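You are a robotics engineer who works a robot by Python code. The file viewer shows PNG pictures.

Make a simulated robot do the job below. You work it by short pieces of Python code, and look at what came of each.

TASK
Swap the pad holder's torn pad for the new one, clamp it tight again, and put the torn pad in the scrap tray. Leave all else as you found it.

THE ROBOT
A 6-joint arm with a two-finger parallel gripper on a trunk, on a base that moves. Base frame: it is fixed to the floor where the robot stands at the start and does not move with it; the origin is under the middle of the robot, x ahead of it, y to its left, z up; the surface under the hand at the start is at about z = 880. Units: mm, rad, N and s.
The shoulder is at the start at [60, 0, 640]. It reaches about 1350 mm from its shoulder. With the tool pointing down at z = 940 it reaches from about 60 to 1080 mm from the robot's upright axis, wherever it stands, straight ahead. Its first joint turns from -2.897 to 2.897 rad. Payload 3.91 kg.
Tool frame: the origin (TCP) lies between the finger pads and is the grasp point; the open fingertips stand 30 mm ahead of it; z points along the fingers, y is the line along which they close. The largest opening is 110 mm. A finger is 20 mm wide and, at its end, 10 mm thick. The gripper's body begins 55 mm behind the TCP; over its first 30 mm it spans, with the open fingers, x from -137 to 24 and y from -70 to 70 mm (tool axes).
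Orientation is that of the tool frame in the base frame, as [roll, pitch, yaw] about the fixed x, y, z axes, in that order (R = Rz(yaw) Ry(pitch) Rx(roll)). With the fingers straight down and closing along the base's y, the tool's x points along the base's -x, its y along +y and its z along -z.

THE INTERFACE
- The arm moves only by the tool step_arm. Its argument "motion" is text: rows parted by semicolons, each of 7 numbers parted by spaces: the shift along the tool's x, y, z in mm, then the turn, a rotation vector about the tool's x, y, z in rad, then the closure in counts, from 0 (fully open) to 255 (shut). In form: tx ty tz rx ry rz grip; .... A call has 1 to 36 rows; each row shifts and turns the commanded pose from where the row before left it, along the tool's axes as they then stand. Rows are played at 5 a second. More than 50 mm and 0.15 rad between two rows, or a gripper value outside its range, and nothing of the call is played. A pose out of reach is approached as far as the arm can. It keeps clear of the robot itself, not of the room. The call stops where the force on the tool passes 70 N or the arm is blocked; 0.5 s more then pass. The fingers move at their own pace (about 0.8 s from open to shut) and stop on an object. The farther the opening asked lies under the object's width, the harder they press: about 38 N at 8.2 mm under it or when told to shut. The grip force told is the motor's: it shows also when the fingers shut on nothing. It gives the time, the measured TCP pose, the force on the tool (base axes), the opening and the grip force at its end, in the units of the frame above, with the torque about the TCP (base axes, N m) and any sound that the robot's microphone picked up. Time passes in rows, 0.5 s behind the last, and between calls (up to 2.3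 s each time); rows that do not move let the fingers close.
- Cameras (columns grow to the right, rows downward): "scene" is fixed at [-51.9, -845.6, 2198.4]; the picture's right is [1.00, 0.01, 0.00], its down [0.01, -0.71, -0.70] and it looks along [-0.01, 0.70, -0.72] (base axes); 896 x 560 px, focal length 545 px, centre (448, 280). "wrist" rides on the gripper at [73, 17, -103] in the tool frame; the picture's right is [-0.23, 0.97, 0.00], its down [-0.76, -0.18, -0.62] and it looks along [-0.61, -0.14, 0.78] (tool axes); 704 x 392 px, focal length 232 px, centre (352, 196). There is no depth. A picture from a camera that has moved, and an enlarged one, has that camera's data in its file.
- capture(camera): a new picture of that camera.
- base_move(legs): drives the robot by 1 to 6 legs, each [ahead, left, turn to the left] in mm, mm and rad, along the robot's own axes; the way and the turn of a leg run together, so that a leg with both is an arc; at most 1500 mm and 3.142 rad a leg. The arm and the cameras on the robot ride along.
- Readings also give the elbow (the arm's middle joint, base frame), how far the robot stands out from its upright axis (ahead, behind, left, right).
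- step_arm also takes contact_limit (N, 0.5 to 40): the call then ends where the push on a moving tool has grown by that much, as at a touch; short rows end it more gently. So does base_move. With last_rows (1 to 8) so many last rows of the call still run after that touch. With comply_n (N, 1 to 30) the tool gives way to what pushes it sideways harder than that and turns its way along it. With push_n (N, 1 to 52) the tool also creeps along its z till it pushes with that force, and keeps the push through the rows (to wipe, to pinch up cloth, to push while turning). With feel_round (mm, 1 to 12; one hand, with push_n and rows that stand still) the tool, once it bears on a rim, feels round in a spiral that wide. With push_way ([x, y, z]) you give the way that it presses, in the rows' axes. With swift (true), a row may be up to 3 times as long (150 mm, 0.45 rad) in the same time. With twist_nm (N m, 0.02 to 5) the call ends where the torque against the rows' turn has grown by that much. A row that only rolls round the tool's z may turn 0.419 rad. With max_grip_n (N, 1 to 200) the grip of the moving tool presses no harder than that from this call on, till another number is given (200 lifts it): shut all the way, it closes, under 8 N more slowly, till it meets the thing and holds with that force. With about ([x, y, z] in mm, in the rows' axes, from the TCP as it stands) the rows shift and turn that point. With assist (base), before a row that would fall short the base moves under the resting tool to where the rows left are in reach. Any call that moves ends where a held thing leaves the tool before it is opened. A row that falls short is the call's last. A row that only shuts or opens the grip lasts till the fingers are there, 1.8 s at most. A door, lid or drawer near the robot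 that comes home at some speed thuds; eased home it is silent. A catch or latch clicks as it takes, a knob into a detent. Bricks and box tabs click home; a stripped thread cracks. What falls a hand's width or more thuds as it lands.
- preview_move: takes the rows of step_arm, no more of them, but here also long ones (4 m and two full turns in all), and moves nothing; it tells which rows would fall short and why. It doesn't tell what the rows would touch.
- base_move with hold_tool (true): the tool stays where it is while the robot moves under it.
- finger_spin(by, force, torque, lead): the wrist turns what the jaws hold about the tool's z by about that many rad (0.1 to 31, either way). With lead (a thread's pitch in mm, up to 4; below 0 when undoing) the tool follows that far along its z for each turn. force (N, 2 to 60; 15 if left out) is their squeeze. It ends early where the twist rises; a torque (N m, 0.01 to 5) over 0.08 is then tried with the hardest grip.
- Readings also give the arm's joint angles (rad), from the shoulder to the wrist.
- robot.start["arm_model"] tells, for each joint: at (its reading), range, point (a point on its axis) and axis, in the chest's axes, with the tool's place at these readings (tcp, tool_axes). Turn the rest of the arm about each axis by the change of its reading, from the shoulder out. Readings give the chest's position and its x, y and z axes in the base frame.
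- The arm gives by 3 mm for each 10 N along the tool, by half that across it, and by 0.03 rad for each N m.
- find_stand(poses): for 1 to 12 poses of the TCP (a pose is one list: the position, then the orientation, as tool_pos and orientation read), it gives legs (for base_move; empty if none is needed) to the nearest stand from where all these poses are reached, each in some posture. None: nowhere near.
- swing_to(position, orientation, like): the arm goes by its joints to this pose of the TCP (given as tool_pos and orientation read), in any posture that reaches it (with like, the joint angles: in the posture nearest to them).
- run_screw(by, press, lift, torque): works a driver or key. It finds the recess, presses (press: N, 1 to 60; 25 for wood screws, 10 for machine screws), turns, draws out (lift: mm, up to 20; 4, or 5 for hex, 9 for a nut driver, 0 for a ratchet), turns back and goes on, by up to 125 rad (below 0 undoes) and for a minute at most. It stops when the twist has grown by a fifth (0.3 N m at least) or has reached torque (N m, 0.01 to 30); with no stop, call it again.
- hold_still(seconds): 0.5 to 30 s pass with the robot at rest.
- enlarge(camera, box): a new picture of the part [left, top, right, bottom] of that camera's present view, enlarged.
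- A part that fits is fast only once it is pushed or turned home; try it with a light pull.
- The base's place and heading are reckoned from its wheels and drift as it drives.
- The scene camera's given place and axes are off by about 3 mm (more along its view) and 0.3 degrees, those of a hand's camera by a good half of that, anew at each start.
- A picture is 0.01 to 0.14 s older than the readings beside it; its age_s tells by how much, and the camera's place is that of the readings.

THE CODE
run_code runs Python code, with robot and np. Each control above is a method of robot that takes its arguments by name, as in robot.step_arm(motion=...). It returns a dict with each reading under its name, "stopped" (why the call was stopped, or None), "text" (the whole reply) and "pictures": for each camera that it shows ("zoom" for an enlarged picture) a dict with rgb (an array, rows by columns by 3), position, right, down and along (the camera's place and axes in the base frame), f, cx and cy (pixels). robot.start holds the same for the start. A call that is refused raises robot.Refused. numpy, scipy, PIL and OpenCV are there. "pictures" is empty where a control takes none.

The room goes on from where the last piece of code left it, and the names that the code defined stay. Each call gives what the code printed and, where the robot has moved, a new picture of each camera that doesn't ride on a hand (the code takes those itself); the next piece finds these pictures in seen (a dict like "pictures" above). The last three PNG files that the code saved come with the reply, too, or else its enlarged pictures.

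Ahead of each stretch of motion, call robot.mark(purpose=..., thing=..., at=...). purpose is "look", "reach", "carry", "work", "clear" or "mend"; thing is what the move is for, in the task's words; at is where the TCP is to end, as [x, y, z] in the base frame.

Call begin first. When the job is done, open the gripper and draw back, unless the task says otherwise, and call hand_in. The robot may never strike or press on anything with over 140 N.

Request:
begin()

```text
The code runs in /workdir/runs/start0.
clock: 0.0
tool_pos: [612.7, 342.4, 1086.3]
orientation: [-3.14, -0.002, 3.141]
force: [0.0, 0.5, -1.1]
torque: [0.0, -0.02, 0.0]
width: 110.1
finger_force: 0.0
joint angles: [-0.555, 0.093, 0.0, 1.438, 0.0, 1.609, 0.555]
elbow: [144.5, 52.6, 1227.0]
robot x, y, heading: [3.6, -1.5, -0.002]
stands out: [752.0, 305.0, 412.0, 305.0]
chest position: [62.1, 1.5, 638.9]
chest axes: [[1.0, 0.0, -0.0031], [0.0, 1.0, -0.0013], [0.0031, 0.0013, 1.0]]
at 0 s; pictures: scene
```

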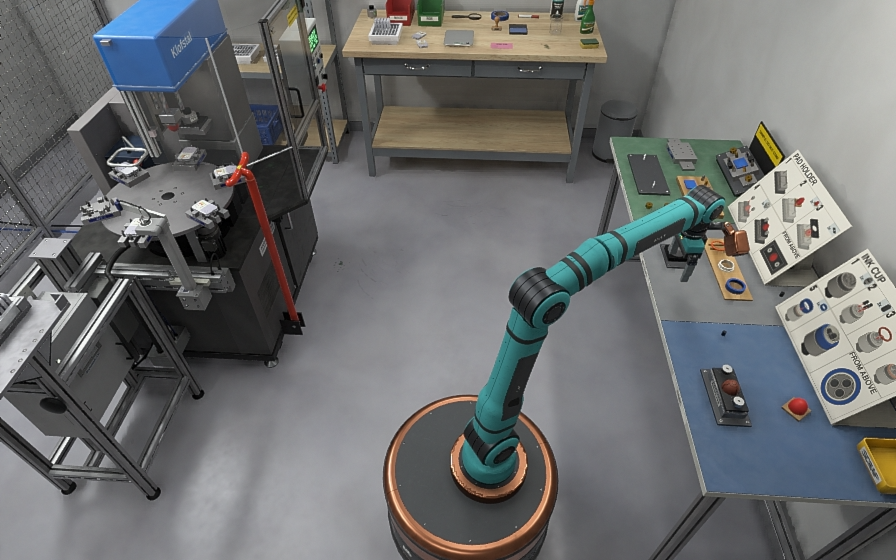

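```python
from PIL import Image
def save(p,name):
    Image.fromarray(p['rgb']).save(name)
print(robot.start.keys())
print(robot.start['arm_model'])
for n,b in [('a',[680,345,830,440]),('b',[715,140,865,290]),('c',[760,240,896,430])]:
    r=robot.enlarge(camera='scene',box=b)
    save(r['pictures']['zoom'],n+'.png')
    print({k:(v if k!='rgb' else v.shape) for k,v in r['pictures']['zoom'].items()})
```

```text
dict_keys(['stopped', 'text', 'clock', 'tool_pos', 'orientation', 'force', 'torque', 'width', 'finger_force', 'joint angles', 'elbow', 'robot x, y, heading', 'stands out', 'chest position', 'chest axes', 'pictures', 'arm_model'])
{'at': [-0.55501, 0.0932, 0.0, 1.43763, -0.00087, 1.60867, 0.55484], 'range': [[-2.86234, 2.86234], [-1.46608, 2.05949], [0.0, 0.0], [0.03491, 2.56563], [-2.86234, 2.86234], [-2.00713, 2.00713], [-3.00197, 3.00197]], 'point': [[-1.5, -0.7, -149.3], [-2.0, -0.9, 0.7], [11.5, 7.6, 177.8], [82.2, 51.7, 587.0], [229.2, 142.9, 640.7], [545.2, 338.7, 656.8], [545.5, 338.9, 586.8]], 'axis': [[0.0031, 0.0013, -1.0], [-0.5269, 0.8499, -0.0005], [0.0, 0.0, 0.0], [-0.5269, 0.8499, -0.0005], [0.8491, 0.5264, 0.0432], [-0.5269, 0.8499, -0.0013], [0.0052, 0.0016, -1.0]], 'slides': [False, False, False, False, False, False, False], 'tcp': [546.2, 339.1, 451.8], 'tool_axes': [[-1.0, 0.0, -0.0052], [0.0, 1.0, 0.0016], [0.0052, 0.0016, -1.0]]}
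{'position': array([ -51.9, -845.6, 2198.4]), 'right': array([0.9999, 0.0147, 0.    ]), 'down': array([ 0.0105, -0.715 , -0.699 ]), 'along': array([-0.0102,  0.699 , -0.7151]), 'f': 3214.3, 'cx': -1361.7, 'cy': -383.2, 'age_s': 0.056, 'rgb': (560, 896, 3)}
{'position': array([ -51.9, -845.6, 2198.4]), 'right': array([0.9999, 0.0147, 0.    ]), 'down': array([ 0.0105, -0.715 , -0.699 ]), 'along': array([-0.0102,  0.699 , -0.7151]), 'f': 2035.7, 'cx': -776.5, 'cy': 522.7, 'age_s': 0.056, 'rgb': (560, 896, 3)}
{'position': array([ -51.9, -845.6, 2198.4]), 'right': array([0.9999, 0.0147, 0.    ]), 'down': array([ 0.0105, -0.715 , -0.699 ]), 'along': array([-0.0102,  0.699 , -0.7151]), 'f': 1607.2, 'cx': -424.4, 'cy': 117.9, 'age_s': 0.056, 'rgb': (560, 896, 3)}
at 0 s; pictures: a.png, b.png, c.png
```

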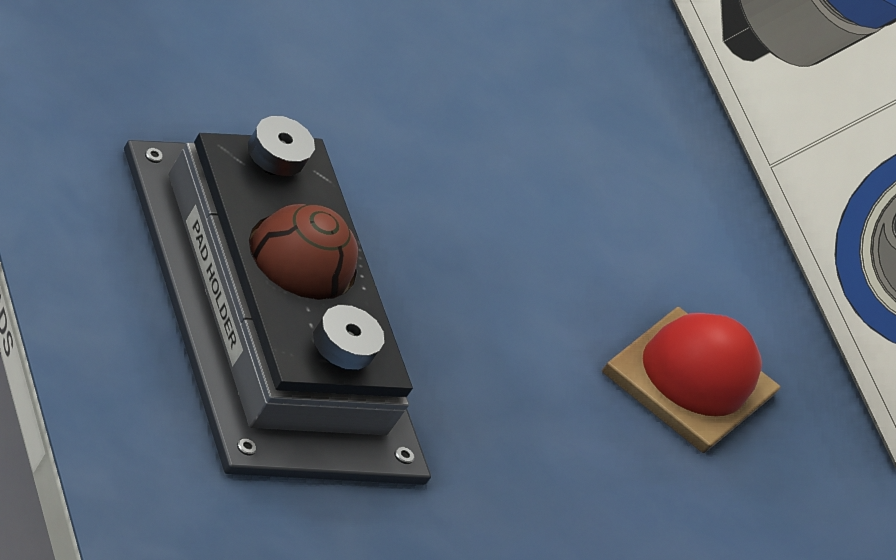

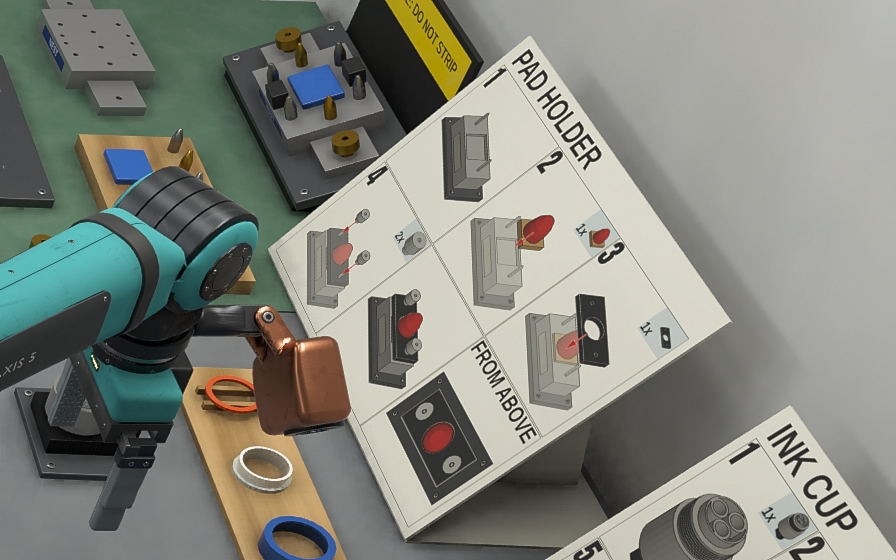

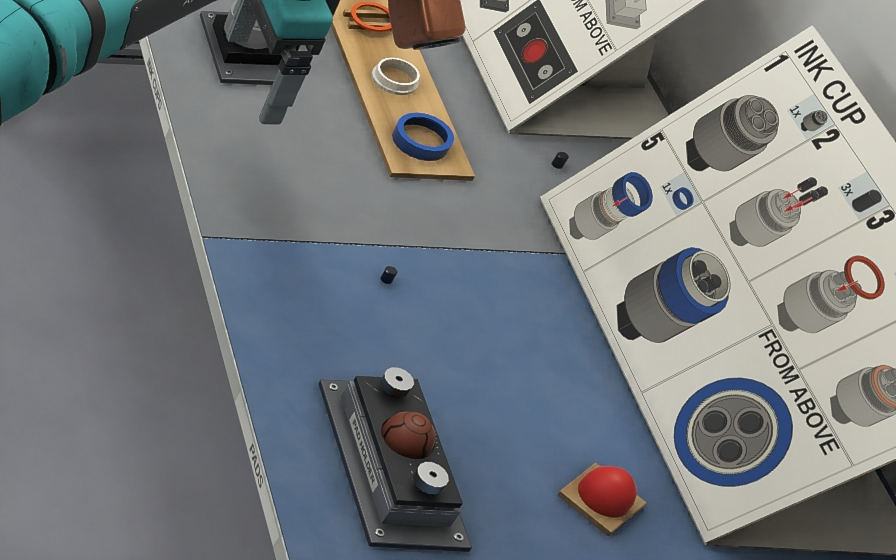

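```python
for n,b in [('a',[745,160,835,220]),('b',[725,195,815,275]),('c',[800,410,896,520])]:
    r=robot.enlarge(camera='scene',box=b)
    save(r['pictures']['zoom'],n+'.png')
    print({k:(v if k!='rgb' else v.shape) for k,v in r['pictures']['zoom'].items()})
```

```text
{'position': array([ -51.9, -845.6, 2198.4]), 'right': array([0.9999, 0.0147, 0.    ]), 'down': array([ 0.0105, -0.715 , -0.699 ]), 'along': array([-0.0102,  0.699 , -0.7151]), 'f': 5089.3, 'cx': -2744.0, 'cy': 1120.0, 'age_s': 0.056, 'rgb': (560, 896, 3)}
{'position': array([ -51.9, -845.6, 2198.4]), 'right': array([0.9999, 0.0147, 0.    ]), 'down': array([ 0.0105, -0.715 , -0.699 ]), 'along': array([-0.0102,  0.699 , -0.7151]), 'f': 3817.0, 'cx': -1806.0, 'cy': 595.0, 'age_s': 0.056, 'rgb': (560, 896, 3)}
{'position': array([ -51.9, -845.6, 2198.4]), 'right': array([0.9999, 0.0147, 0.    ]), 'down': array([ 0.0105, -0.715 , -0.699 ]), 'along': array([-0.0102,  0.699 , -0.7151]), 'f': 2776.0, 'cx': -1384.7, 'cy': -661.8, 'age_s': 0.056, 'rgb': (560, 896, 3)}
at 0 s; pictures: a.png, b.png, c.png
```

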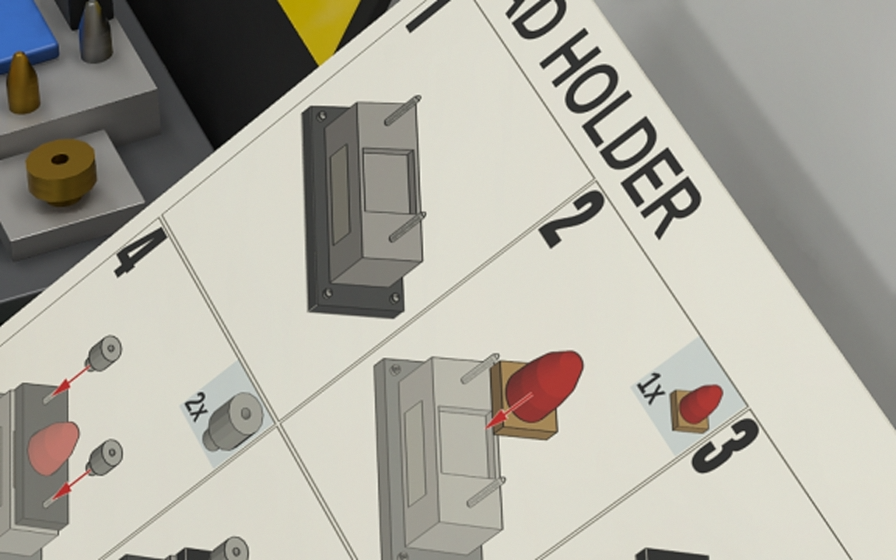

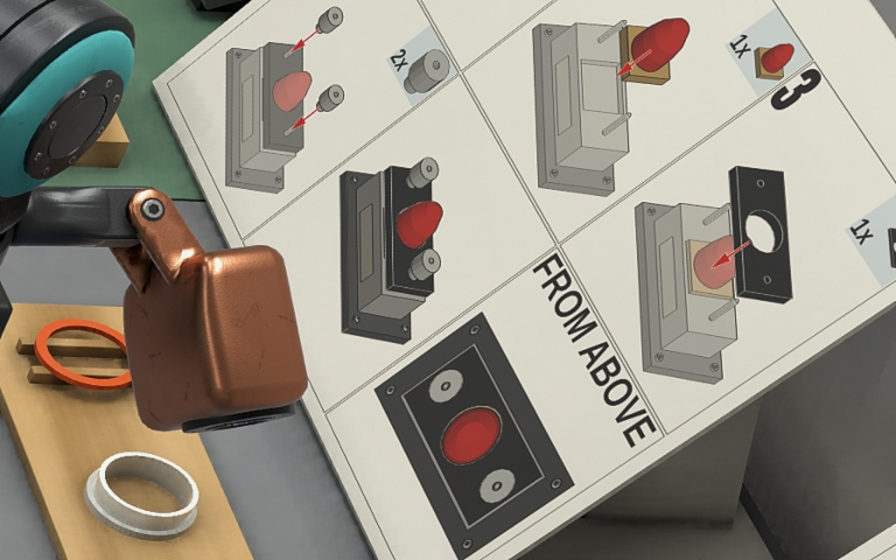

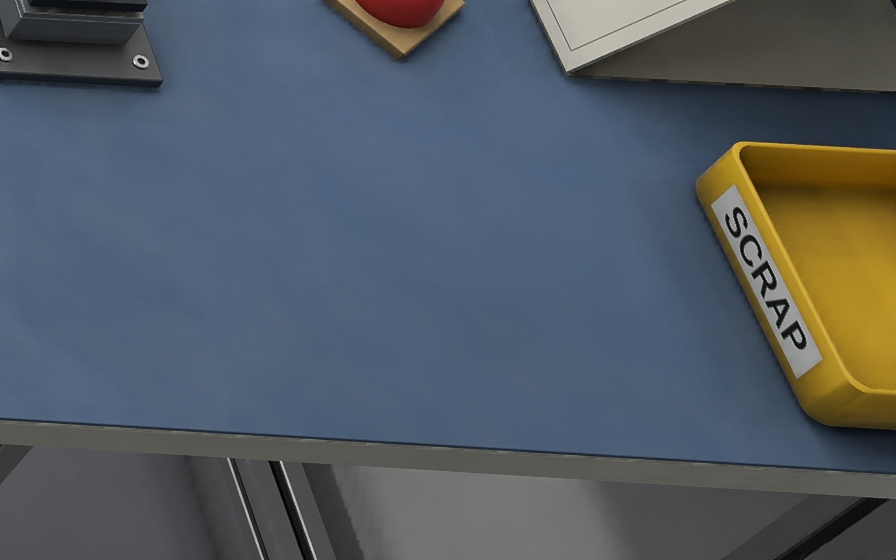

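```python
r=robot.capture(camera='wrist'); W0=r['pictures']['wrist']; save(W0,'w.png')
print({k:(v if k!='rgb' else v.shape) for k,v in W0.items()})
ZH=robot.enlarge(camera='scene',box=[680,358,780,432])['pictures']['zoom']; save(ZH,'a.png')
ZP=robot.enlarge(camera='scene',box=[770,385,825,430])['pictures']['zoom']; save(ZP,'b.png')
for z in (ZH,ZP): print({k:(v if k!='rgb' else v.shape) for k,v in z.items()})
```

```text
{'position': array([ 540.2,  358.7, 1189.1]), 'right': array([ 2.287e-01,  9.734e-01, -9.000e-04]), 'down': array([ 0.761 , -0.1783,  0.6237]), 'along': array([ 0.607 , -0.1434, -0.7816]), 'f': 232.0, 'cx': 352.0, 'cy': 196.0, 'age_s': 0.026, 'rgb': (392, 704, 3)}
{'position': array([ -51.9, -845.6, 2198.4]), 'right': array([0.9999, 0.0147, 0.    ]), 'down': array([ 0.0105, -0.715 , -0.699 ]), 'along': array([-0.0102,  0.699 , -0.7151]), 'f': 4126.5, 'cx': -1686.1, 'cy': -590.3, 'age_s': 0.056, 'rgb': (560, 896, 3)}
{'position': array([ -51.9, -845.6, 2198.4]), 'right': array([0.9999, 0.0147, 0.    ]), 'down': array([ 0.0105, -0.715 , -0.699 ]), 'along': array([-0.0102,  0.699 , -0.7151]), 'f': 6785.8, 'cx': -3901.3, 'cy': -1306.7, 'age_s': 0.056, 'rgb': (560, 896, 3)}
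at 0 s; pictures: w.png, a.png, b.png
```

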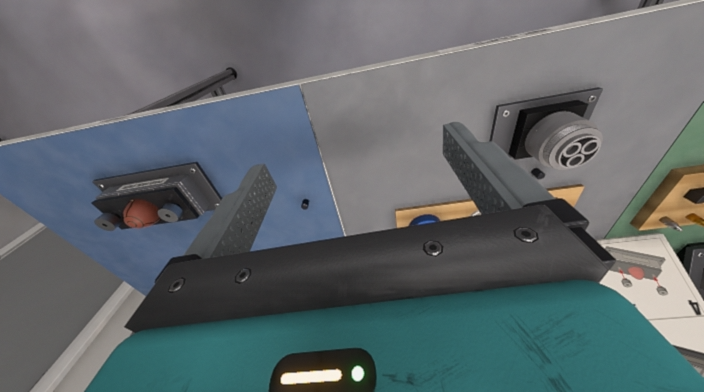

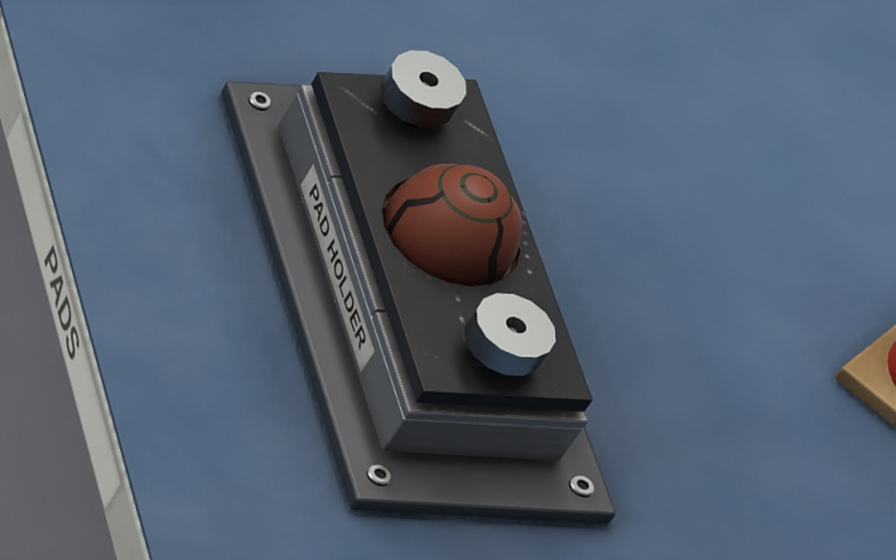

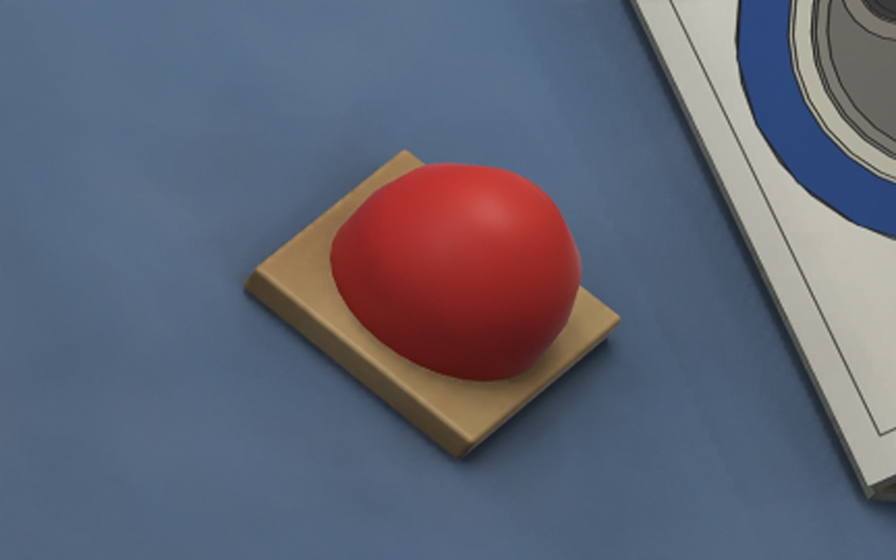

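```python
from scipy.spatial.transform import Rotation as Rot
def ray(p,u,v):
    d=np.array(p['along'])+np.array(p['right'])*(u-p['cx'])/p['f']+np.array(p['down'])*(v-p['cy'])/p['f']
    return np.array(p['position'],float),d/np.linalg.norm(d)
def onz(p,u,v,z):
    o,d=ray(p,u,v); return o+d*(z-o[2])/d[2]
def proj(p,X):
    d=np.array(X,float)-p['position']; w=d@p['along']
    return np.array([p['cx']+p['f']*(d@p['right'])/w,p['cy']+p['f']*(d@p['down'])/w])
def tri(*obs):
    A=np.zeros((3,3));b=np.zeros(3);rs=[]
    for p,u,v in obs:
        o,d=ray(p,u,v);M=np.eye(3)-np.outer(d,d);A+=M;b+=M@o;rs.append((o,M))
    X=np.linalg.solve(A,b)
    return X.round(1),[round(float(np.linalg.norm(M@(X-o))),1) for o,M in rs]
WZ0=robot.enlarge(camera='wrist',box=[80,150,240,240])['pictures']['zoom']; save(WZ0,'w.png')
print(WZ0['rgb'].shape)
for n,(u,v) in dict(bl=(352,508),br=(614,521),tl=(221,90)).items(): print(n,onz(ZH,u,v,880))
for n,(u,v) in dict(l=(244,288),b=(460,460),r=(606,337)).items(): print(n,onz(ZP,u,v,880))
```

```text
(392, 704, 3)
bl [659.79109505 -90.73917517 880.        ]
br [750.75947391 -94.50461163 880.        ]
tl [668.39015769  87.88851679 880.        ]
l [852.27961665 -36.07456379 880.        ]
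b [881.58897916 -78.0097451  880.        ]
r [926.74840424 -47.22207349 880.        ]
at 0 s; pictures: w.png
```

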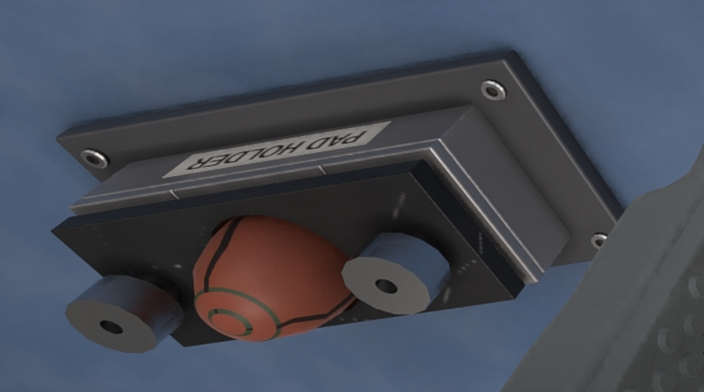

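```python
pts=dict(nutFar=((429,79),(386,286)),nutNear=((516,325),(111,327)),padTop=((479,186),(229,322)),
 scrTL=((260,100),(493,90)),scrBL=((379,474),(94,159)),
 plTL=((318,72),(410,171)),plBL=((421,391),(51,231)),plTR=((478,80),(516,299)),plBR=((592,399),(184,347)),
 baseTL=((226,82),(506,59)),baseBL=((356,500),(56,139)))
for k,(a,b) in pts.items(): print(k,tri((ZH,*a),(WZ0,*b)))
```

```text
nutFar (array([706.9,  46. , 946.1]), [2.6, 2.6])
nutNear (array([701.1, -58.1, 947.1]), [2.5, 2.5])
padTop (array([703.7,  -5.8, 954.3]), [2.8, 2.8])
scrTL (array([673.3,  76.4, 888.8]), [3.3, 3.3])
scrBL (array([664.7, -83.9, 890.8]), [2.9, 2.9])
plTL (array([678.7,  63.6, 925.2]), [3.2, 3.2])
plBL (array([671.1, -72. , 926.6]), [2.3, 2.3])
plTR (array([737.6,  60.7, 925.1]), [2.8, 2.8])
plBR (array([729.2, -74.9, 927.1]), [2.4, 2.4])
baseTL (array([664.4,  86.5, 886.2]), [3.2, 3.2])
baseBL (array([654.8, -92.8, 888.3]), [2.6, 2.6])
at 0 s; pictures: none, as the robot has not moved
```

```python
import cv2
def RT(r): return Rot.from_euler('xyz',r['orientation']).as_matrix(),np.array(r['tool_pos'],float)
def draw(p,P,name,col=(0,255,0),lines=None):
    im=p['rgb'].copy()
    for X in P:
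        u,v=proj(p,X); cv2.circle(im,(int(round(u*16)),int(round(v*16))),2*16,col,1,cv2.LINE_AA,4)
    for L in (lines or []):
        q=np.array([proj(p,X) for X in L]); cv2.polylines(im,[np.round(q*16).astype(np.int32)],False,col,1,cv2.LINE_AA,4)
    Image.fromarray(im).save(name)
S0=robot.start
R,t=RT(S0)
tips=[t+R@np.array([x,y,30]) for x in(-10,10) for y in(-65,-55,55,65)]
F0a=robot.enlarge(camera='wrist',box=[190,150,334,230])['pictures']['zoom']; draw(F0a,tips,'a.png')
F0b=robot.enlarge(camera='wrist',box=[400,110,544,190])['pictures']['zoom']; draw(F0b,tips,'b.png')
SC=S0['pictures']['scene']
print('board low corners',onz(SC,776,308,882),onz(SC,832,424,882))
print('tray',onz(SC,856,447,880),onz(SC,880,493,880), onz(SC,864,438,915),onz(SC,888,487,915))
print('black bit',onz(SC,724,335,880))
print('bench corner',onz(SC,703,493,880),onz(SC,661,321,880),onz(SC,895,502,880))
G0=robot.enlarge(camera='scene',box=[650,190,790,290])['pictures']['zoom']; draw(G0,tips+[t+R@np.array([-137,y,-55]) for y in(-70,0,70)],'c.png')
```

```text
board low corners [985.42483414 330.80825274 882.        ] [967.49568013 -83.96229321 882.        ]
tray [ 999.72099765 -148.88157106  880.        ] [ 996.8655598  -270.06859484  880.        ] [1004.94769688 -142.04453571  915.        ] [ 996.08325042 -270.37199871  915.        ]
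black bit [782.08580084 218.92416151 880.        ]
bench corner [ 563.82913218 -276.43486695  880.        ] [602.71941204 272.42030368 880.        ] [1021.26528377 -291.74055858  880.        ]
at 0 s; pictures: a.png, b.png, c.png
```

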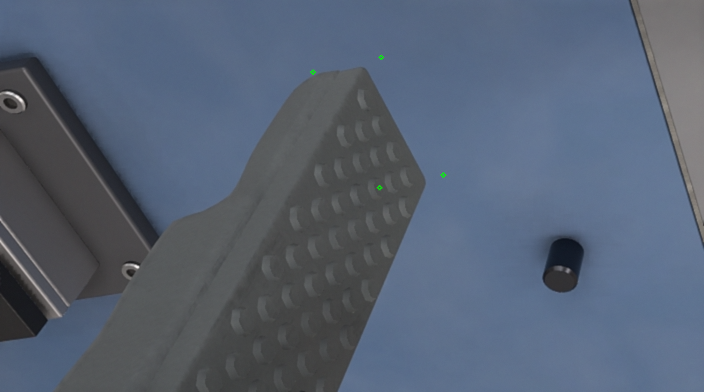

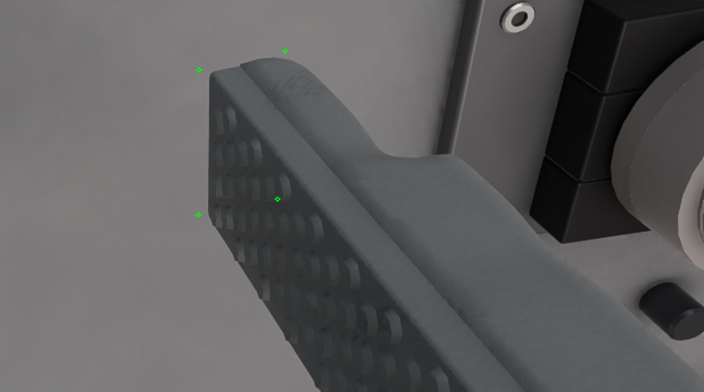

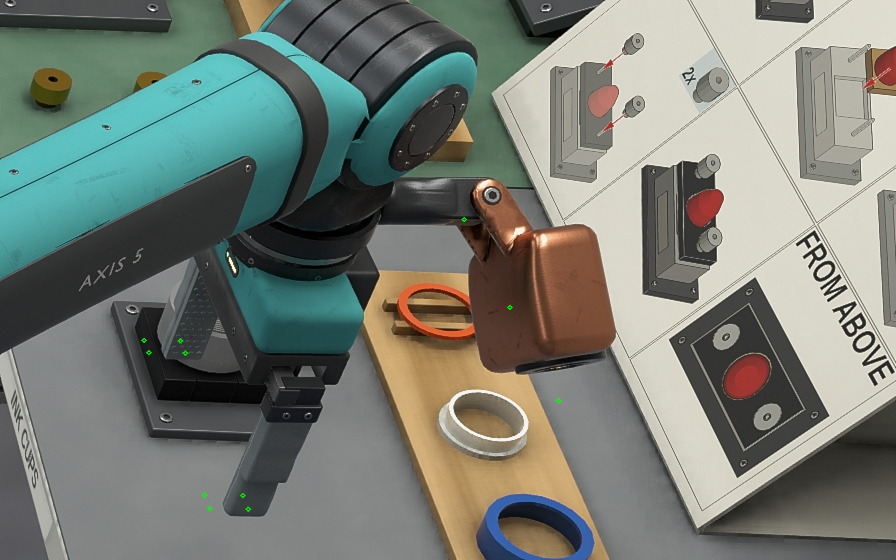

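```python
from scipy.spatial.transform import Slerp
from scipy.ndimage import gaussian_filter1d
def Rt(deg): return Rot.from_euler('z',deg,degrees=True).as_matrix()@np.diag([-1.,1,-1])
def cnt(w): return float(np.clip((110-w)/110*255,0,255))
def psi(R): return np.degrees(np.arctan2(-R[1,0],-R[0,0]))
ST=dict(last=S0,w=110.)
def show(r):
    R,t=RT(r)
    print('t',r['clock'],'pos',t,'psi %.2f'%psi(R),'zax',R[:,2].round(4),'F',r['force'],'T',r['torque'],'w',r['width'],'gf',r['finger_force'],'stop',r['stopped'])
def plan(wps,deg=None,w=None,vmax=42,acc=14,blend=12,wspan=(0,1),rspan=(0,1),start=None,R1=None,wmax=0.13):
    R0,t0=start if start is not None else RT(ST['last'])
    if R1 is None: R1=R0 if deg is None else Rt(deg)
    P=np.array([t0]+[np.array(p,float) for p in wps])
    s=np.r_[0,np.cumsum(np.linalg.norm(np.diff(P,axis=0),axis=1))]; L=max(s[-1],1e-3)
    n=2001; ss=np.linspace(0,L,n); Q=np.stack([np.interp(ss,s,P[:,k]) for k in range(3)],1)
    if len(P)>2 and blend>0:
        E=np.vstack([2*Q[0]-Q[:0:-1],Q,2*Q[-1]-Q[-2::-1]])
        Q=gaussian_filter1d(E,blend/L*n,axis=0)[n-1:2*n-1]
    rv=Rot.from_matrix(R0.T@R1).as_rotvec()
    sm=lambda x,a,b:(lambda u:0.5*u+0.5*u*u*(3-2*u))(np.clip((x-a)/(b-a),0,1))
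    for N in range(1,37):
        k=np.arange(N); ramp=max(1,min(vmax/acc,N/2))
        v=np.minimum(1,np.minimum(k+0.7,N-k-0.5)/ramp); f=np.cumsum(v)/v.sum()
        df=np.diff(np.r_[0,f]); fr=sm(f,*rspan)
        if df.max()*L<=vmax and df[0]*L<=acc*1.01 and np.diff(np.r_[0,fr]).max()*np.linalg.norm(rv)<=wmax: break
    w0=ST['w']; w1=w0 if w is None else w
    rows=[];Rp,tp=R0,t0
    for fi,fri in zip(f,fr):
        ti=np.array([np.interp(fi*L,ss,Q[:,j]) for j in range(3)]); Ri=R0@Rot.from_rotvec(rv*fri).as_matrix()
        wi=w0+(w1-w0)*np.clip((fi-wspan[0])/(wspan[1]-wspan[0]),0,1)
        rows.append([*(Rp.T@(ti-tp)),*Rot.from_matrix(Rp.T@Ri).as_rotvec(),cnt(wi)]); Rp,tp=Ri,ti
    return rows
def txt(rows): return '; '.join('%.3f %.3f %.3f %.5f %.5f %.5f %d'%(*r[:6],round(r[6])) for r in rows)
def play(rows,**kw):
    r=robot.step_arm(motion=txt(rows),**kw); ST['last']=r; ST['w']=110-rows[-1][6]/255*110; show(r); return r
def move(wps,kw=None,**k): return play(plan(wps,**k),**(kw or {}))
def grip(w,n=1,**kw): return play([[0,0,0,0,0,0,cnt(w)]]*n,**kw)
def zoom(cam,box,name=None):
    r=robot.enlarge(camera=cam,box=[int(round(b)) for b in box]); p=r['pictures']['zoom']; p['tool']=RT(ST['last'])
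    if name: save(p,name)
    return p
def cap(cam,name=None):
    r=robot.capture(camera=cam); p=r['pictures'][cam]; p['tool']=RT(ST['last'])
    if name: save(p,name)
    return p
rows=plan([[700,70,1020],[707,46,995]],deg=42,w=50)
print(len(rows)); print(robot.preview_move(motion=txt(rows))['text'])
robot.mark(purpose='reach',thing='far thumb nut of the pad holder',at=[707,46,963])
r=play(rows); print(r['text'])
W1=cap('wrist','w.png')
```

```text
11
every row is in reach
t 3.5 pos [705.7  45.9 995.9] psi 42.09 zax [ 3.0e-04 -3.3e-03 -1.0e+00] F [-0.9, -0.3, 0.5] T [0.0, -0.03, -0.02] w 51.0 gf 0.0 stop None
clock: 3.5
tool_pos: [705.7, 45.9, 995.9]
orientation: [-3.139, -0.002, -2.407]
force: [-0.9, -0.3, 0.5]
torque: [0.0, -0.03, -0.02]
width: 51.0
finger_force: 0.0
joint angles: [-0.07, 0.082, 0.0, 1.613, -0.002, 1.442, -0.663]
elbow: [155.6, 6.4, 1227.9]
joints allow a turn about the tool's z of: [3.665, -2.269]
robot x, y, heading: [3.6, -1.5, -0.002]
stands out: [865.0, 305.0, 305.0, 305.0]
chest position: [62.3, -0.3, 638.5]
chest axes: [[1.0, 0.0, -0.0034], [0.0, 1.0, -0.0002], [0.0034, 0.0002, 1.0]]
at 4 s; pictures: scene, w.png
```

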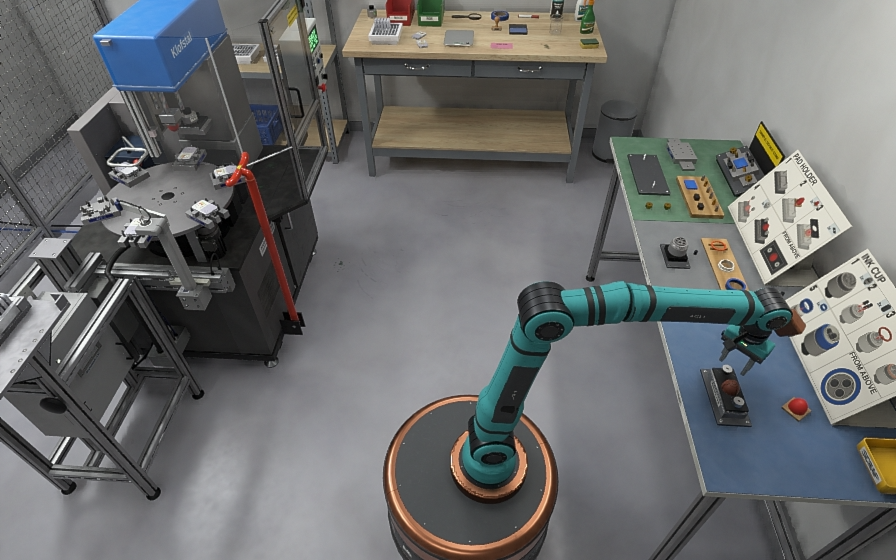

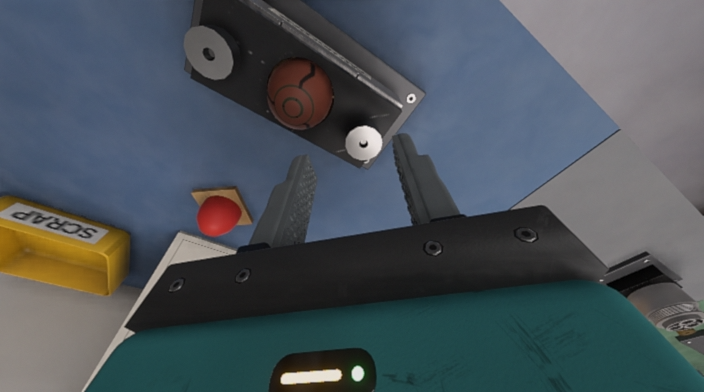

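```python
W1a=zoom('wrist',[285,85,447,175],'a.png')
W1b=zoom('wrist',[160,0,394,130],'b.png')
S1=zoom('scene',[690,335,790,410],'c.png')
```

```text
at 4 s; pictures: a.png, b.png, c.png
```

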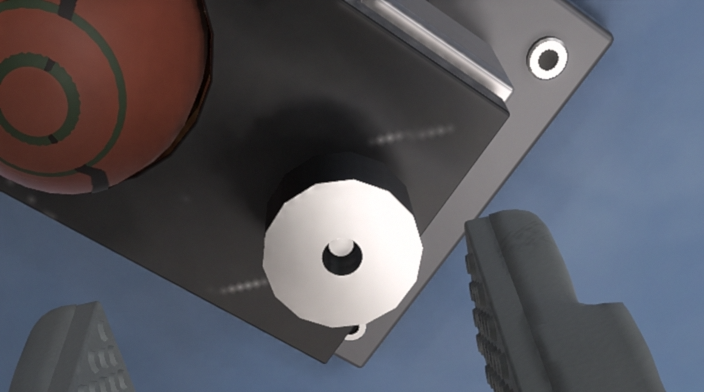

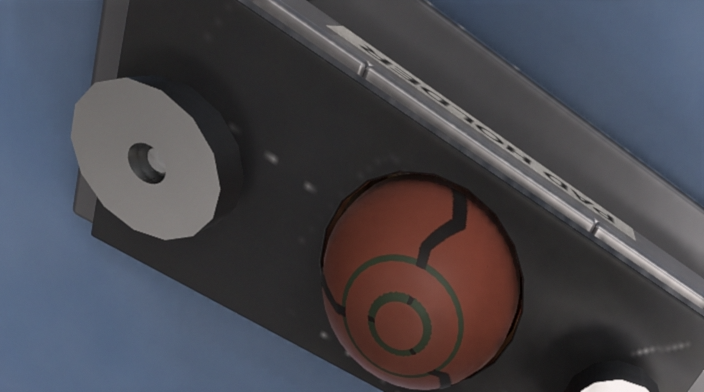

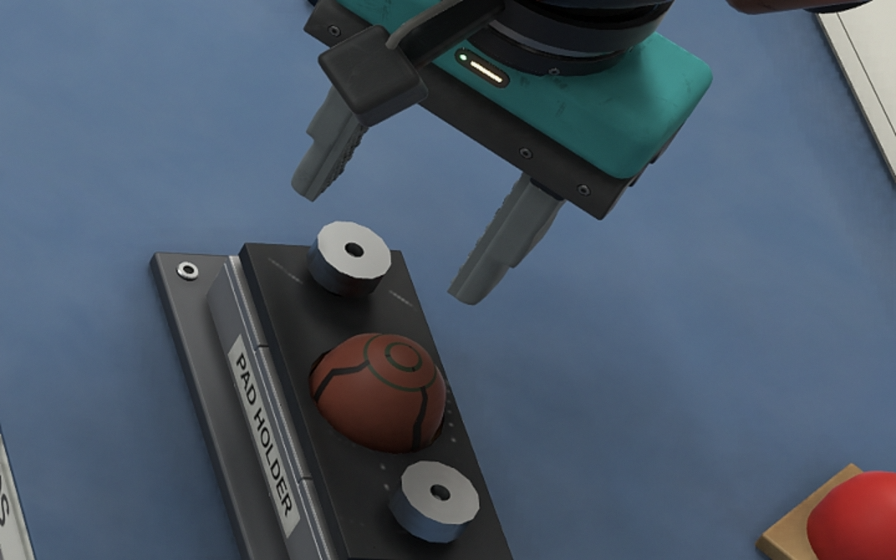

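```python
OBS={
'nutFar':[(WZ0,386,286),(W1a,342,256.5),(ZH,429,79)],
'nutNear':[(WZ0,111,327),(W1b,147,163.5),(ZH,516,325)],
'padTop':[(WZ0,229,322),(W1b,399,325),(ZH,479,186)],
'scrTL':[(WZ0,493,90),(W1a,548,60),(ZH,260,100)],
'plTL':[(WZ0,410,171),(W1a,508,115),(ZH,318,72)],
'plTR':[(WZ0,516,299),(W1a,327,363),(ZH,478,80)],
'plBR':[(WZ0,184,347),(W1b,91,235),(ZH,592,399)],
}
for k,o in OBS.items():
    X,e=tri(*o[:2]); print(k,X,e,'scene px err',(proj(ZH,X)-o[2][1:]).round(1))
R,t=W1a['tool']
def intool(p,u,v,zt):
    R,t=p['tool']; o,d=ray(p,u,v); o=R.T@(o-t); d=R.T@d; return (o+d*(zt-o[2])/d[2]).round(2)
for q in (W0,WZ0,F0a,F0b): q['tool']=RT(S0)
print(intool(W1a,98,301,30),intool(W1a,466,221,30))
print(intool(F0a,364,66,30),intool(F0a,427,184,30),intool(F0b,210,73,30),intool(F0b,208,216,30))
print(onz(W1a,263,258,946),onz(W1a,423,250,946))
```

```text
nutFar [702.   51.4 949. ] [0.2, 0.2] scene px err [-22.9 -14.9]
nutNear [697.  -52.1 949.4] [0.3, 0.3] scene px err [-23.1 -16.9]
padTop [ 6.994e+02 -6.000e-01  9.564e+02] [0.4, 0.4] scene px err [-23.1 -13.7]
scrTL [668.7  81.3 892.4] [0.4, 0.4] scene px err [-22.  -14.8]
plTL [674.3  68.5 928. ] [0.5, 0.5] scene px err [-22.4 -13.7]
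plTR [731.6  66.3 928.7] [0.0, 0.0] scene px err [-25.3 -16.1]
plBR [724.9 -69.1 929.5] [0.3, 0.3] scene px err [-23.1 -16.7]
[  8.2  -29.25  30.  ] [ 8.3  25.56 30.  ]
[  9.22 -57.84  30.  ] [-11.07 -57.97  30.  ] [ 9.24 56.34 30.  ] [-10.54  56.29  30.  ]
[710.07035765  40.95683445 946.        ] [696.02089749  63.36747007 946.        ]
at 4 s; pictures: none, as the robot has not moved
```

```python
r=robot.capture(camera='wrist'); print(r.keys()); print(r['text'])
for p in (W0,W1,W1a,r['pictures']['wrist']):
    R,t=p.get('tool',W1['tool']); print(p['position'],R.T@(p['position']-t),R.T@p['right'],R.T@p['down'],R.T@p['along'])
```

```text
dict_keys(['stopped', 'text', 'taken', 'pictures'])
taken
[ 540.2  358.7 1189.1] [  72.71510236   16.09351571 -102.68053681] [-0.22812441  0.97353484 -0.00110675] [-0.75985662 -0.17884449 -0.62493692] [-0.60864686 -0.14179717  0.78061109]
[ 641.9    9.  1099.9] [  72.287595     15.11123251 -103.89515995] [-2.27822710e-01  9.73714280e-01 -8.80145779e-04] [-0.76008407 -0.17842856 -0.62476091] [-0.60848969 -0.14164144  0.78075443]
[ 641.9    9.  1099.9] [  72.287595     15.11123251 -103.89515995] [-2.27822710e-01  9.73714280e-01 -8.80145779e-04] [-0.76008407 -0.17842856 -0.62476091] [-0.60848969 -0.14164144  0.78075443]
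[ 641.9    9.  1099.9] [  72.287595     15.11123251 -103.89515995] [-2.27822710e-01  9.73714280e-01 -8.80145779e-04] [-0.76008407 -0.17842856 -0.62476091] [-0.60848969 -0.14164144  0.78075443]
at 4 s; pictures: none, as the robot has not moved
```

```python
C=np.array([73.3,17.,-103.])
RC=np.array([[-0.2280,0.97365,-0.001],[-0.7600,-0.1786,-0.62485],[-0.60857,-0.1417,0.7807]]).T  # cam axes in tool
def campose(p):
    M=np.array([p['right'],p['down'],p['along']]).T@RC.T
    R=Rot.from_matrix(M).as_matrix(); return R,np.array(p['position'])-R@C
def here():
    return campose(robot.capture(camera='wrist')['pictures']['wrist'])
def intool(p,u,v,zt):
    R,t=campose(p); o,d=ray(p,u,v); o=R.T@(o-t); d=R.T@d; return (o+d*(zt-o[2])/d[2]).round(2)
LOG=[]
def move(wps,kw=None,**k):
    r=play(plan(wps,start=here(),**k),**(kw or {})); R,t=here(); print('   cam-derived',t.round(2),'psi %.2f'%psi(R),'aim',wps[-1]); return r
print(here())
print(onz(W1a,342,256.5,948.8), tri((WZ0,395,232),(W1a,340,152)))
robot.mark(purpose='reach',thing='far thumb nut of the pad holder',at=[702,51.5,966.3])
r=move([[702,51.5,982],[702,51.5,966.3]],deg=42,w=40,vmax=12,acc=6,blend=4)
W2=zoom('wrist',[270,120,432,210],'a.png')
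S2=zoom('scene',[690,335,790,410],'c.png')
```

```text
(array([[-7.41982787e-01, -6.70418897e-01,  2.15172564e-04],
       [-6.70415573e-01,  7.41978015e-01, -3.40344423e-03],
       [ 2.12208001e-03, -2.66955207e-03, -9.99994185e-01]]), array([707.70662229,  45.17728051, 996.79043285]))
[702.37082717  51.49140255 948.8       ] (array([694. ,  46.9, 929.1]), [0.3, 0.3])
t 4.9 pos [701.6  51.2 966.1] psi 41.97 zax [-0.0015  0.0062 -1.    ] F [0.9, -0.8, -0.3] T [-0.02, 0.0, 0.03] w 40.0 gf 0.1 stop None
   cam-derived [701.13  51.75 966.03] psi 42.06 aim [702, 51.5, 966.3]
at 5 s; pictures: scene, a.png, c.png
```

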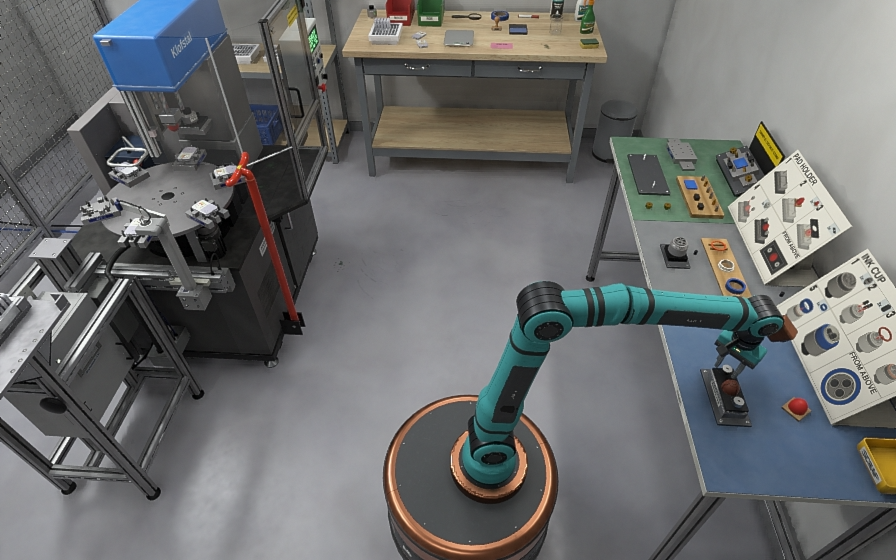

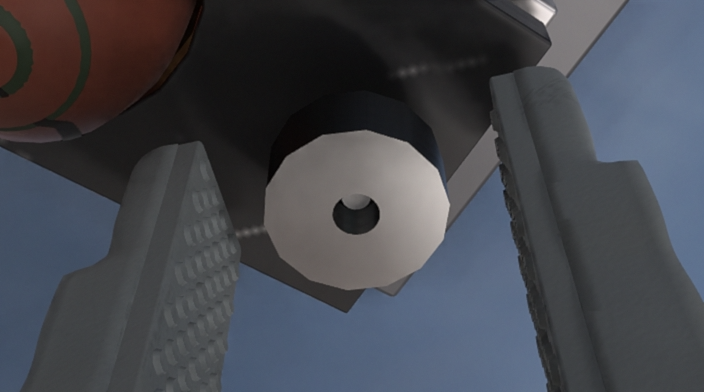

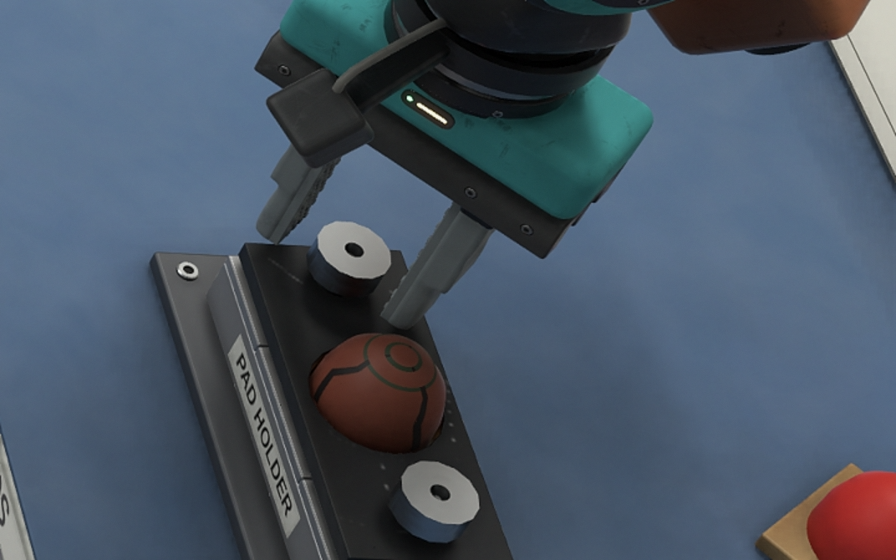

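```python
print(tri((WZ0,386,286),(W1a,342,256.5),(W2,356,214)))
print(tri((WZ0,516,299),(W1a,327,363),(W2,347,312)))
print(onz(W2,356,214,948.8),onz(W2,347,312,928.7))
for z in (16,17,18,19):
    a=intool(W2,264,222,z);b=intool(W2,451,205,z)
    print(z,intool(W2,356,214,z),np.linalg.norm(a-b))
print(intool(W2,201,141,30),intool(W2,490,77,30),intool(W2,241,262,30))
print(ST['last']['text'])
Z=zoom('wrist',[315,135,395,195],'a.png'); print(Z['f'])
```

```text
(array([701.7,  51.6, 949. ]), [0.1, 0.6, 0.6])
(array([731.3,  66.4, 928.5]), [0.3, 0.3, 0.6])
[701.16085071  51.78626327 948.8       ] [730.47071631  66.2836528  928.7       ]
16 [ 0.69  0.08 16.  ] 26.02124708771661
17 [ 0.08 -0.06 17.  ] 26.243269613369446
18 [-0.53 -0.21 18.  ] 26.45412822226429
19 [-1.14 -0.35 19.  ] 26.67615039693696
[  9.58 -21.21  30.  ] [ 9.83 21.6  30.  ] [-12.42 -21.91  30.  ]
clock: 4.9
tool_pos: [701.6, 51.2, 966.1]
orientation: [3.136, 0.003, -2.409]
force: [0.9, -0.8, -0.3]
torque: [-0.02, 0.0, 0.03]
width: 40.0
finger_force: 0.1
joint angles: [-0.079, 0.079, 0.0, 1.674, 0.005, 1.388, -0.656]
elbow: [154.2, 6.1, 1228.0]
joints allow a turn about the tool's z of: [3.665, -2.269]
robot x, y, heading: [3.6, -1.5, -0.002]
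stands out: [860.0, 305.0, 305.0, 305.0]
chest position: [62.3, -0.3, 638.5]
chest axes: [[1.0, 0.0, -0.0034], [0.0, 1.0, -0.0002], [0.0034, 0.0002, 1.0]]
1515.5
at 5 s; pictures: a.png
```

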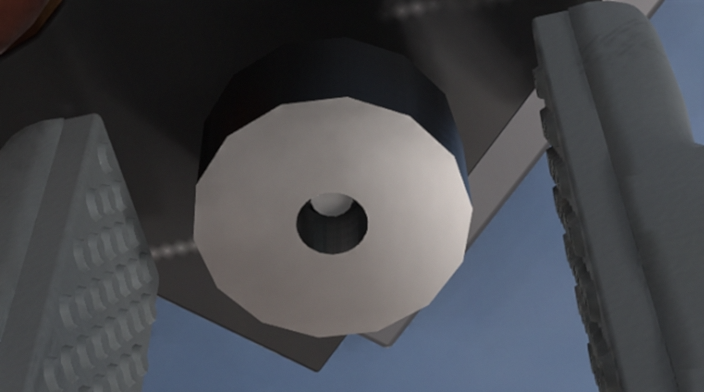

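```python
robot.mark(purpose='work',thing='far thumb nut of the pad holder',at=[701.6,51.5,968])
r=robot.finger_spin(by=-12.56,force=15,torque=1.5,lead=-1.0); ST['last']=r; print(r['text'])
print(here())
W3=zoom('wrist',[270,120,432,210],'a.png')
S3=zoom('scene',[690,335,790,410],'c.png')
```

```text
clock: 45.7
tool_pos: [703.5, 52.3, 966.7]
orientation: [3.136, -0.004, -2.42]
force: [-0.1, 0.3, 0.0]
mean force: [0.44, -0.44, 0.11]
torque: [-0.03, 0.02, 0.02]
width: 40.5
finger_force: 0.1
joint angles: [-0.08, 0.084, 0.0, 1.667, 0.002, 1.395, -0.641]
elbow: [156.0, 9.4, 1225.0]
robot x, y, heading: [3.6, -1.5, -0.002]
stands out: [862.0, 305.0, 305.0, 305.0]
chest position: [62.3, -0.3, 638.5]
chest axes: [[1.0, 0.0, -0.0034], [0.0, 1.0, -0.0002], [0.0034, 0.0002, 1.0]]
fingers rolled: -12.566
strokes: 6
(array([[-0.75045925, -0.66085645, -0.00892566],
       [-0.66087324,  0.75049635, -0.00133553],
       [ 0.00758127,  0.00489647, -0.99995927]]), array([703.22387952,  51.34601056, 966.76524764]))
at 46 s; pictures: scene, a.png, c.png
```

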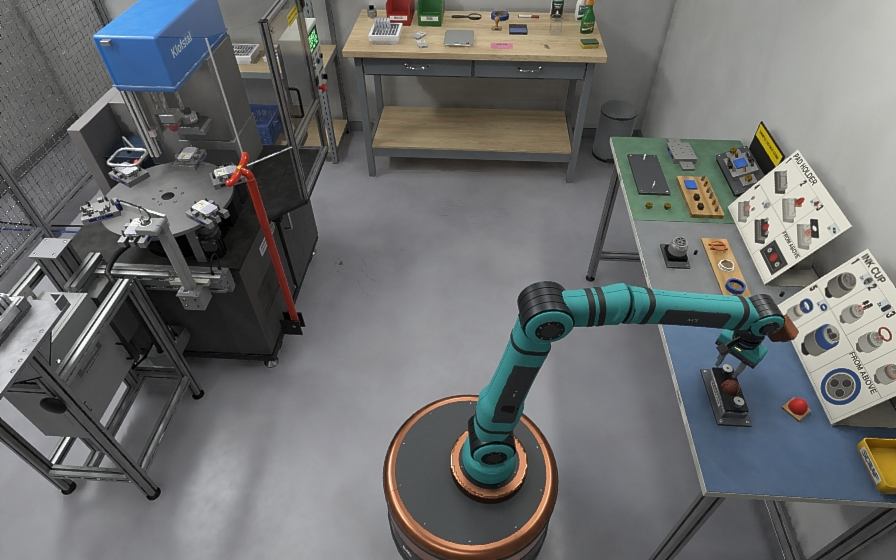

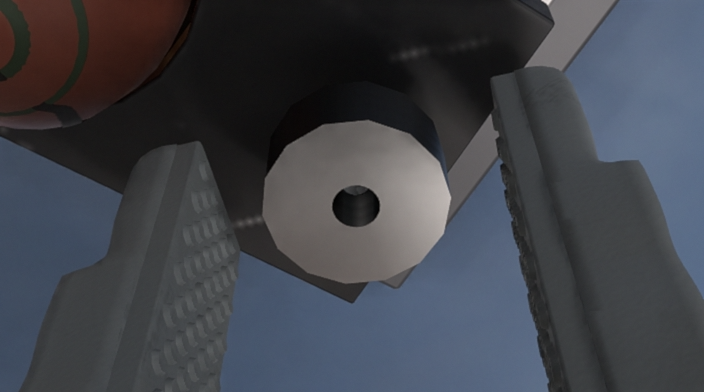

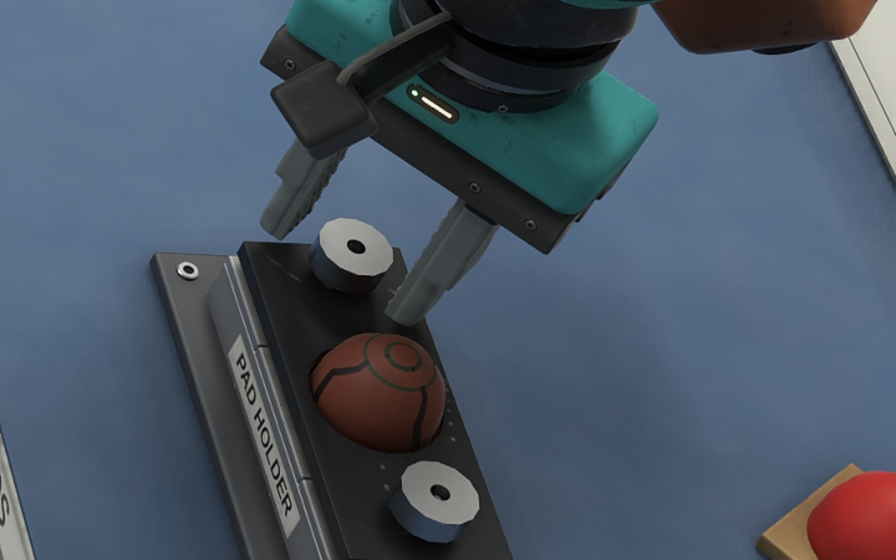

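```python
robot.mark(purpose='work',thing='far thumb nut of the pad holder',at=[702,51.5,973])
r=robot.finger_spin(by=-31,force=15,torque=1.5,lead=-1.0); ST['last']=r; print(r['text'])
print(here())
W4=zoom('wrist',[270,120,432,210],'a.png')
S4=zoom('scene',[690,335,790,410],'c.png')
```

```text
clock: 84.9
tool_pos: [703.3, 51.7, 974.4]
orientation: [-3.141, 0.003, -0.499]
force: [0.5, 0.2, -0.2]
torque: [-0.02, -0.01, 0.01]
width: 25.3
finger_force: 14.3
joint angles: [-0.08, 0.08, 0.0, 1.658, 0.0, 1.401, -2.562]
elbow: [152.9, 8.8, 1228.7]
robot x, y, heading: [3.6, -1.5, -0.002]
stands out: [784.0, 305.0, 305.0, 305.0]
chest position: [62.3, -0.3, 638.5]
chest axes: [[1.0, 0.0, -0.0034], [0.0, 1.0, -0.0002], [0.0034, 0.0002, 1.0]]
fingers rolled: -14.486
strokes: 6
stopped: it has come off its thread and is still held
(array([[ 0.87807503, -0.47852159,  0.00115266],
       [-0.47851844, -0.87807464, -0.00224426],
       [ 0.00208604,  0.00141906, -0.99999682]]), array([702.19069132,  51.27151192, 973.42329681]))
at 85 s; pictures: scene, a.png, c.png
```

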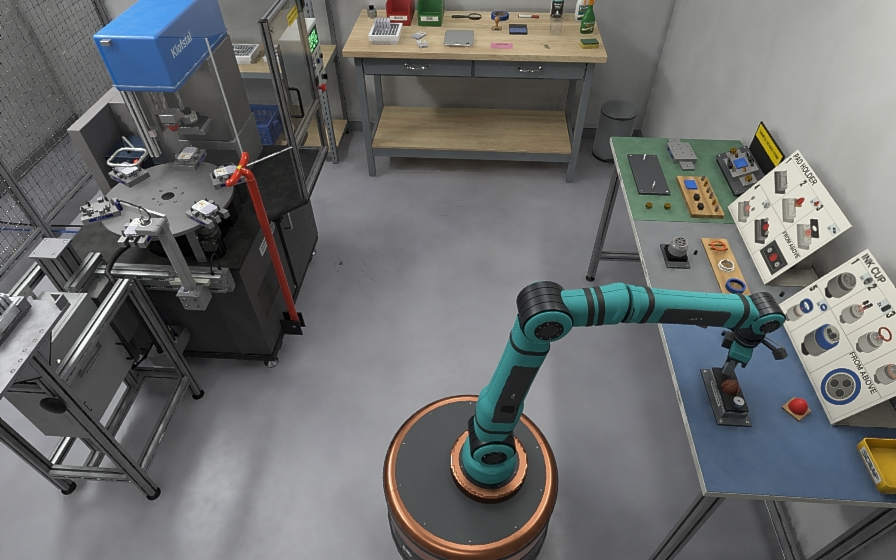

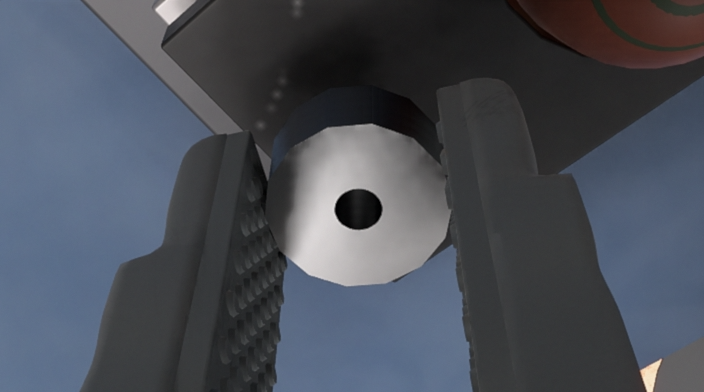

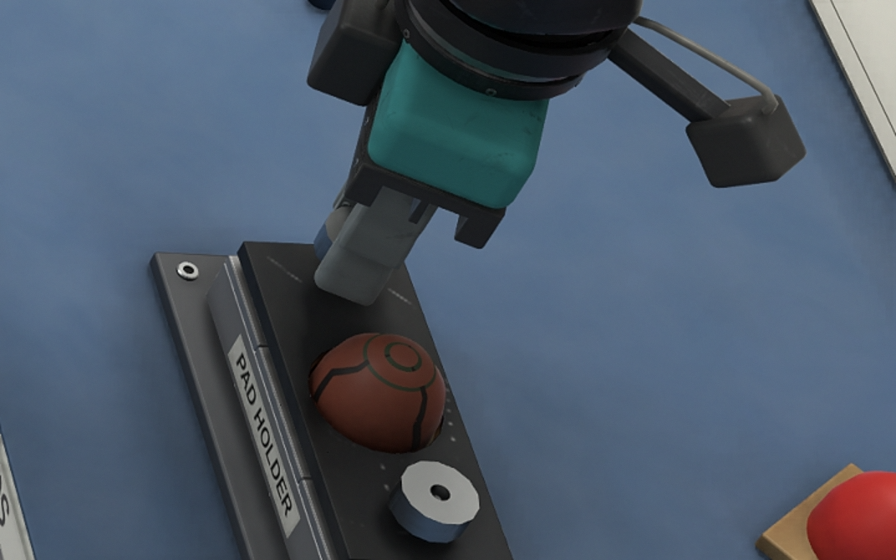

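```python
from scipy.optimize import least_squares
def crop(p,box,s,name=None):
    x0,y0,x1,y1=box
    im=cv2.resize(p['rgb'][y0:y1,x0:x1],None,fx=s,fy=s,interpolation=cv2.INTER_CUBIC)
    q=dict(p); q.update(rgb=im,f=p['f']*s,cx=(p['cx']-x0)*s,cy=(p['cy']-y0)*s)
    if name: save(q,name)
    return q
KN={k:tri(*o[:2])[0] for k,o in OBS.items()}
def fix(p,x=None):
    x=SCX if x is None else x
    M=Rot.from_rotvec(x[3:]).as_matrix(); q=dict(p)
    q['position']=np.array(p['position'])+x[:3]
    for k in('right','down','along'): q[k]=M@np.array(p[k])
    return q
def res(x):
    q=fix(ZH,x); return np.r_[np.concatenate([proj(q,KN[k])-o[2][1:] for k,o in OBS.items()])/1.5,x[:3]/3,x[3:]/0.005]
s=least_squares(res,np.zeros(6)); SCX=s.x; print(SCX,s.fun.round(1))
c0=crop(W0,(270,60,340,220),5,'a.png'); c1=crop(W1,(580,100,660,160),8,'b.png'); c2=crop(W1,(180,175,270,250),8,'c.png')
```

```text
[-0.11867048  0.42451118 -0.23495835  0.00148188  0.001169    0.00538287] [ 0.3 -0.   0.1 -0.5  0.1  1.2  0.2 -0.4  0.2  0.5 -1.2 -0.7  0.3 -0.1
 -0.   0.1 -0.1  0.3  0.2  1.1]
at 85 s; pictures: a.png, b.png, c.png
```

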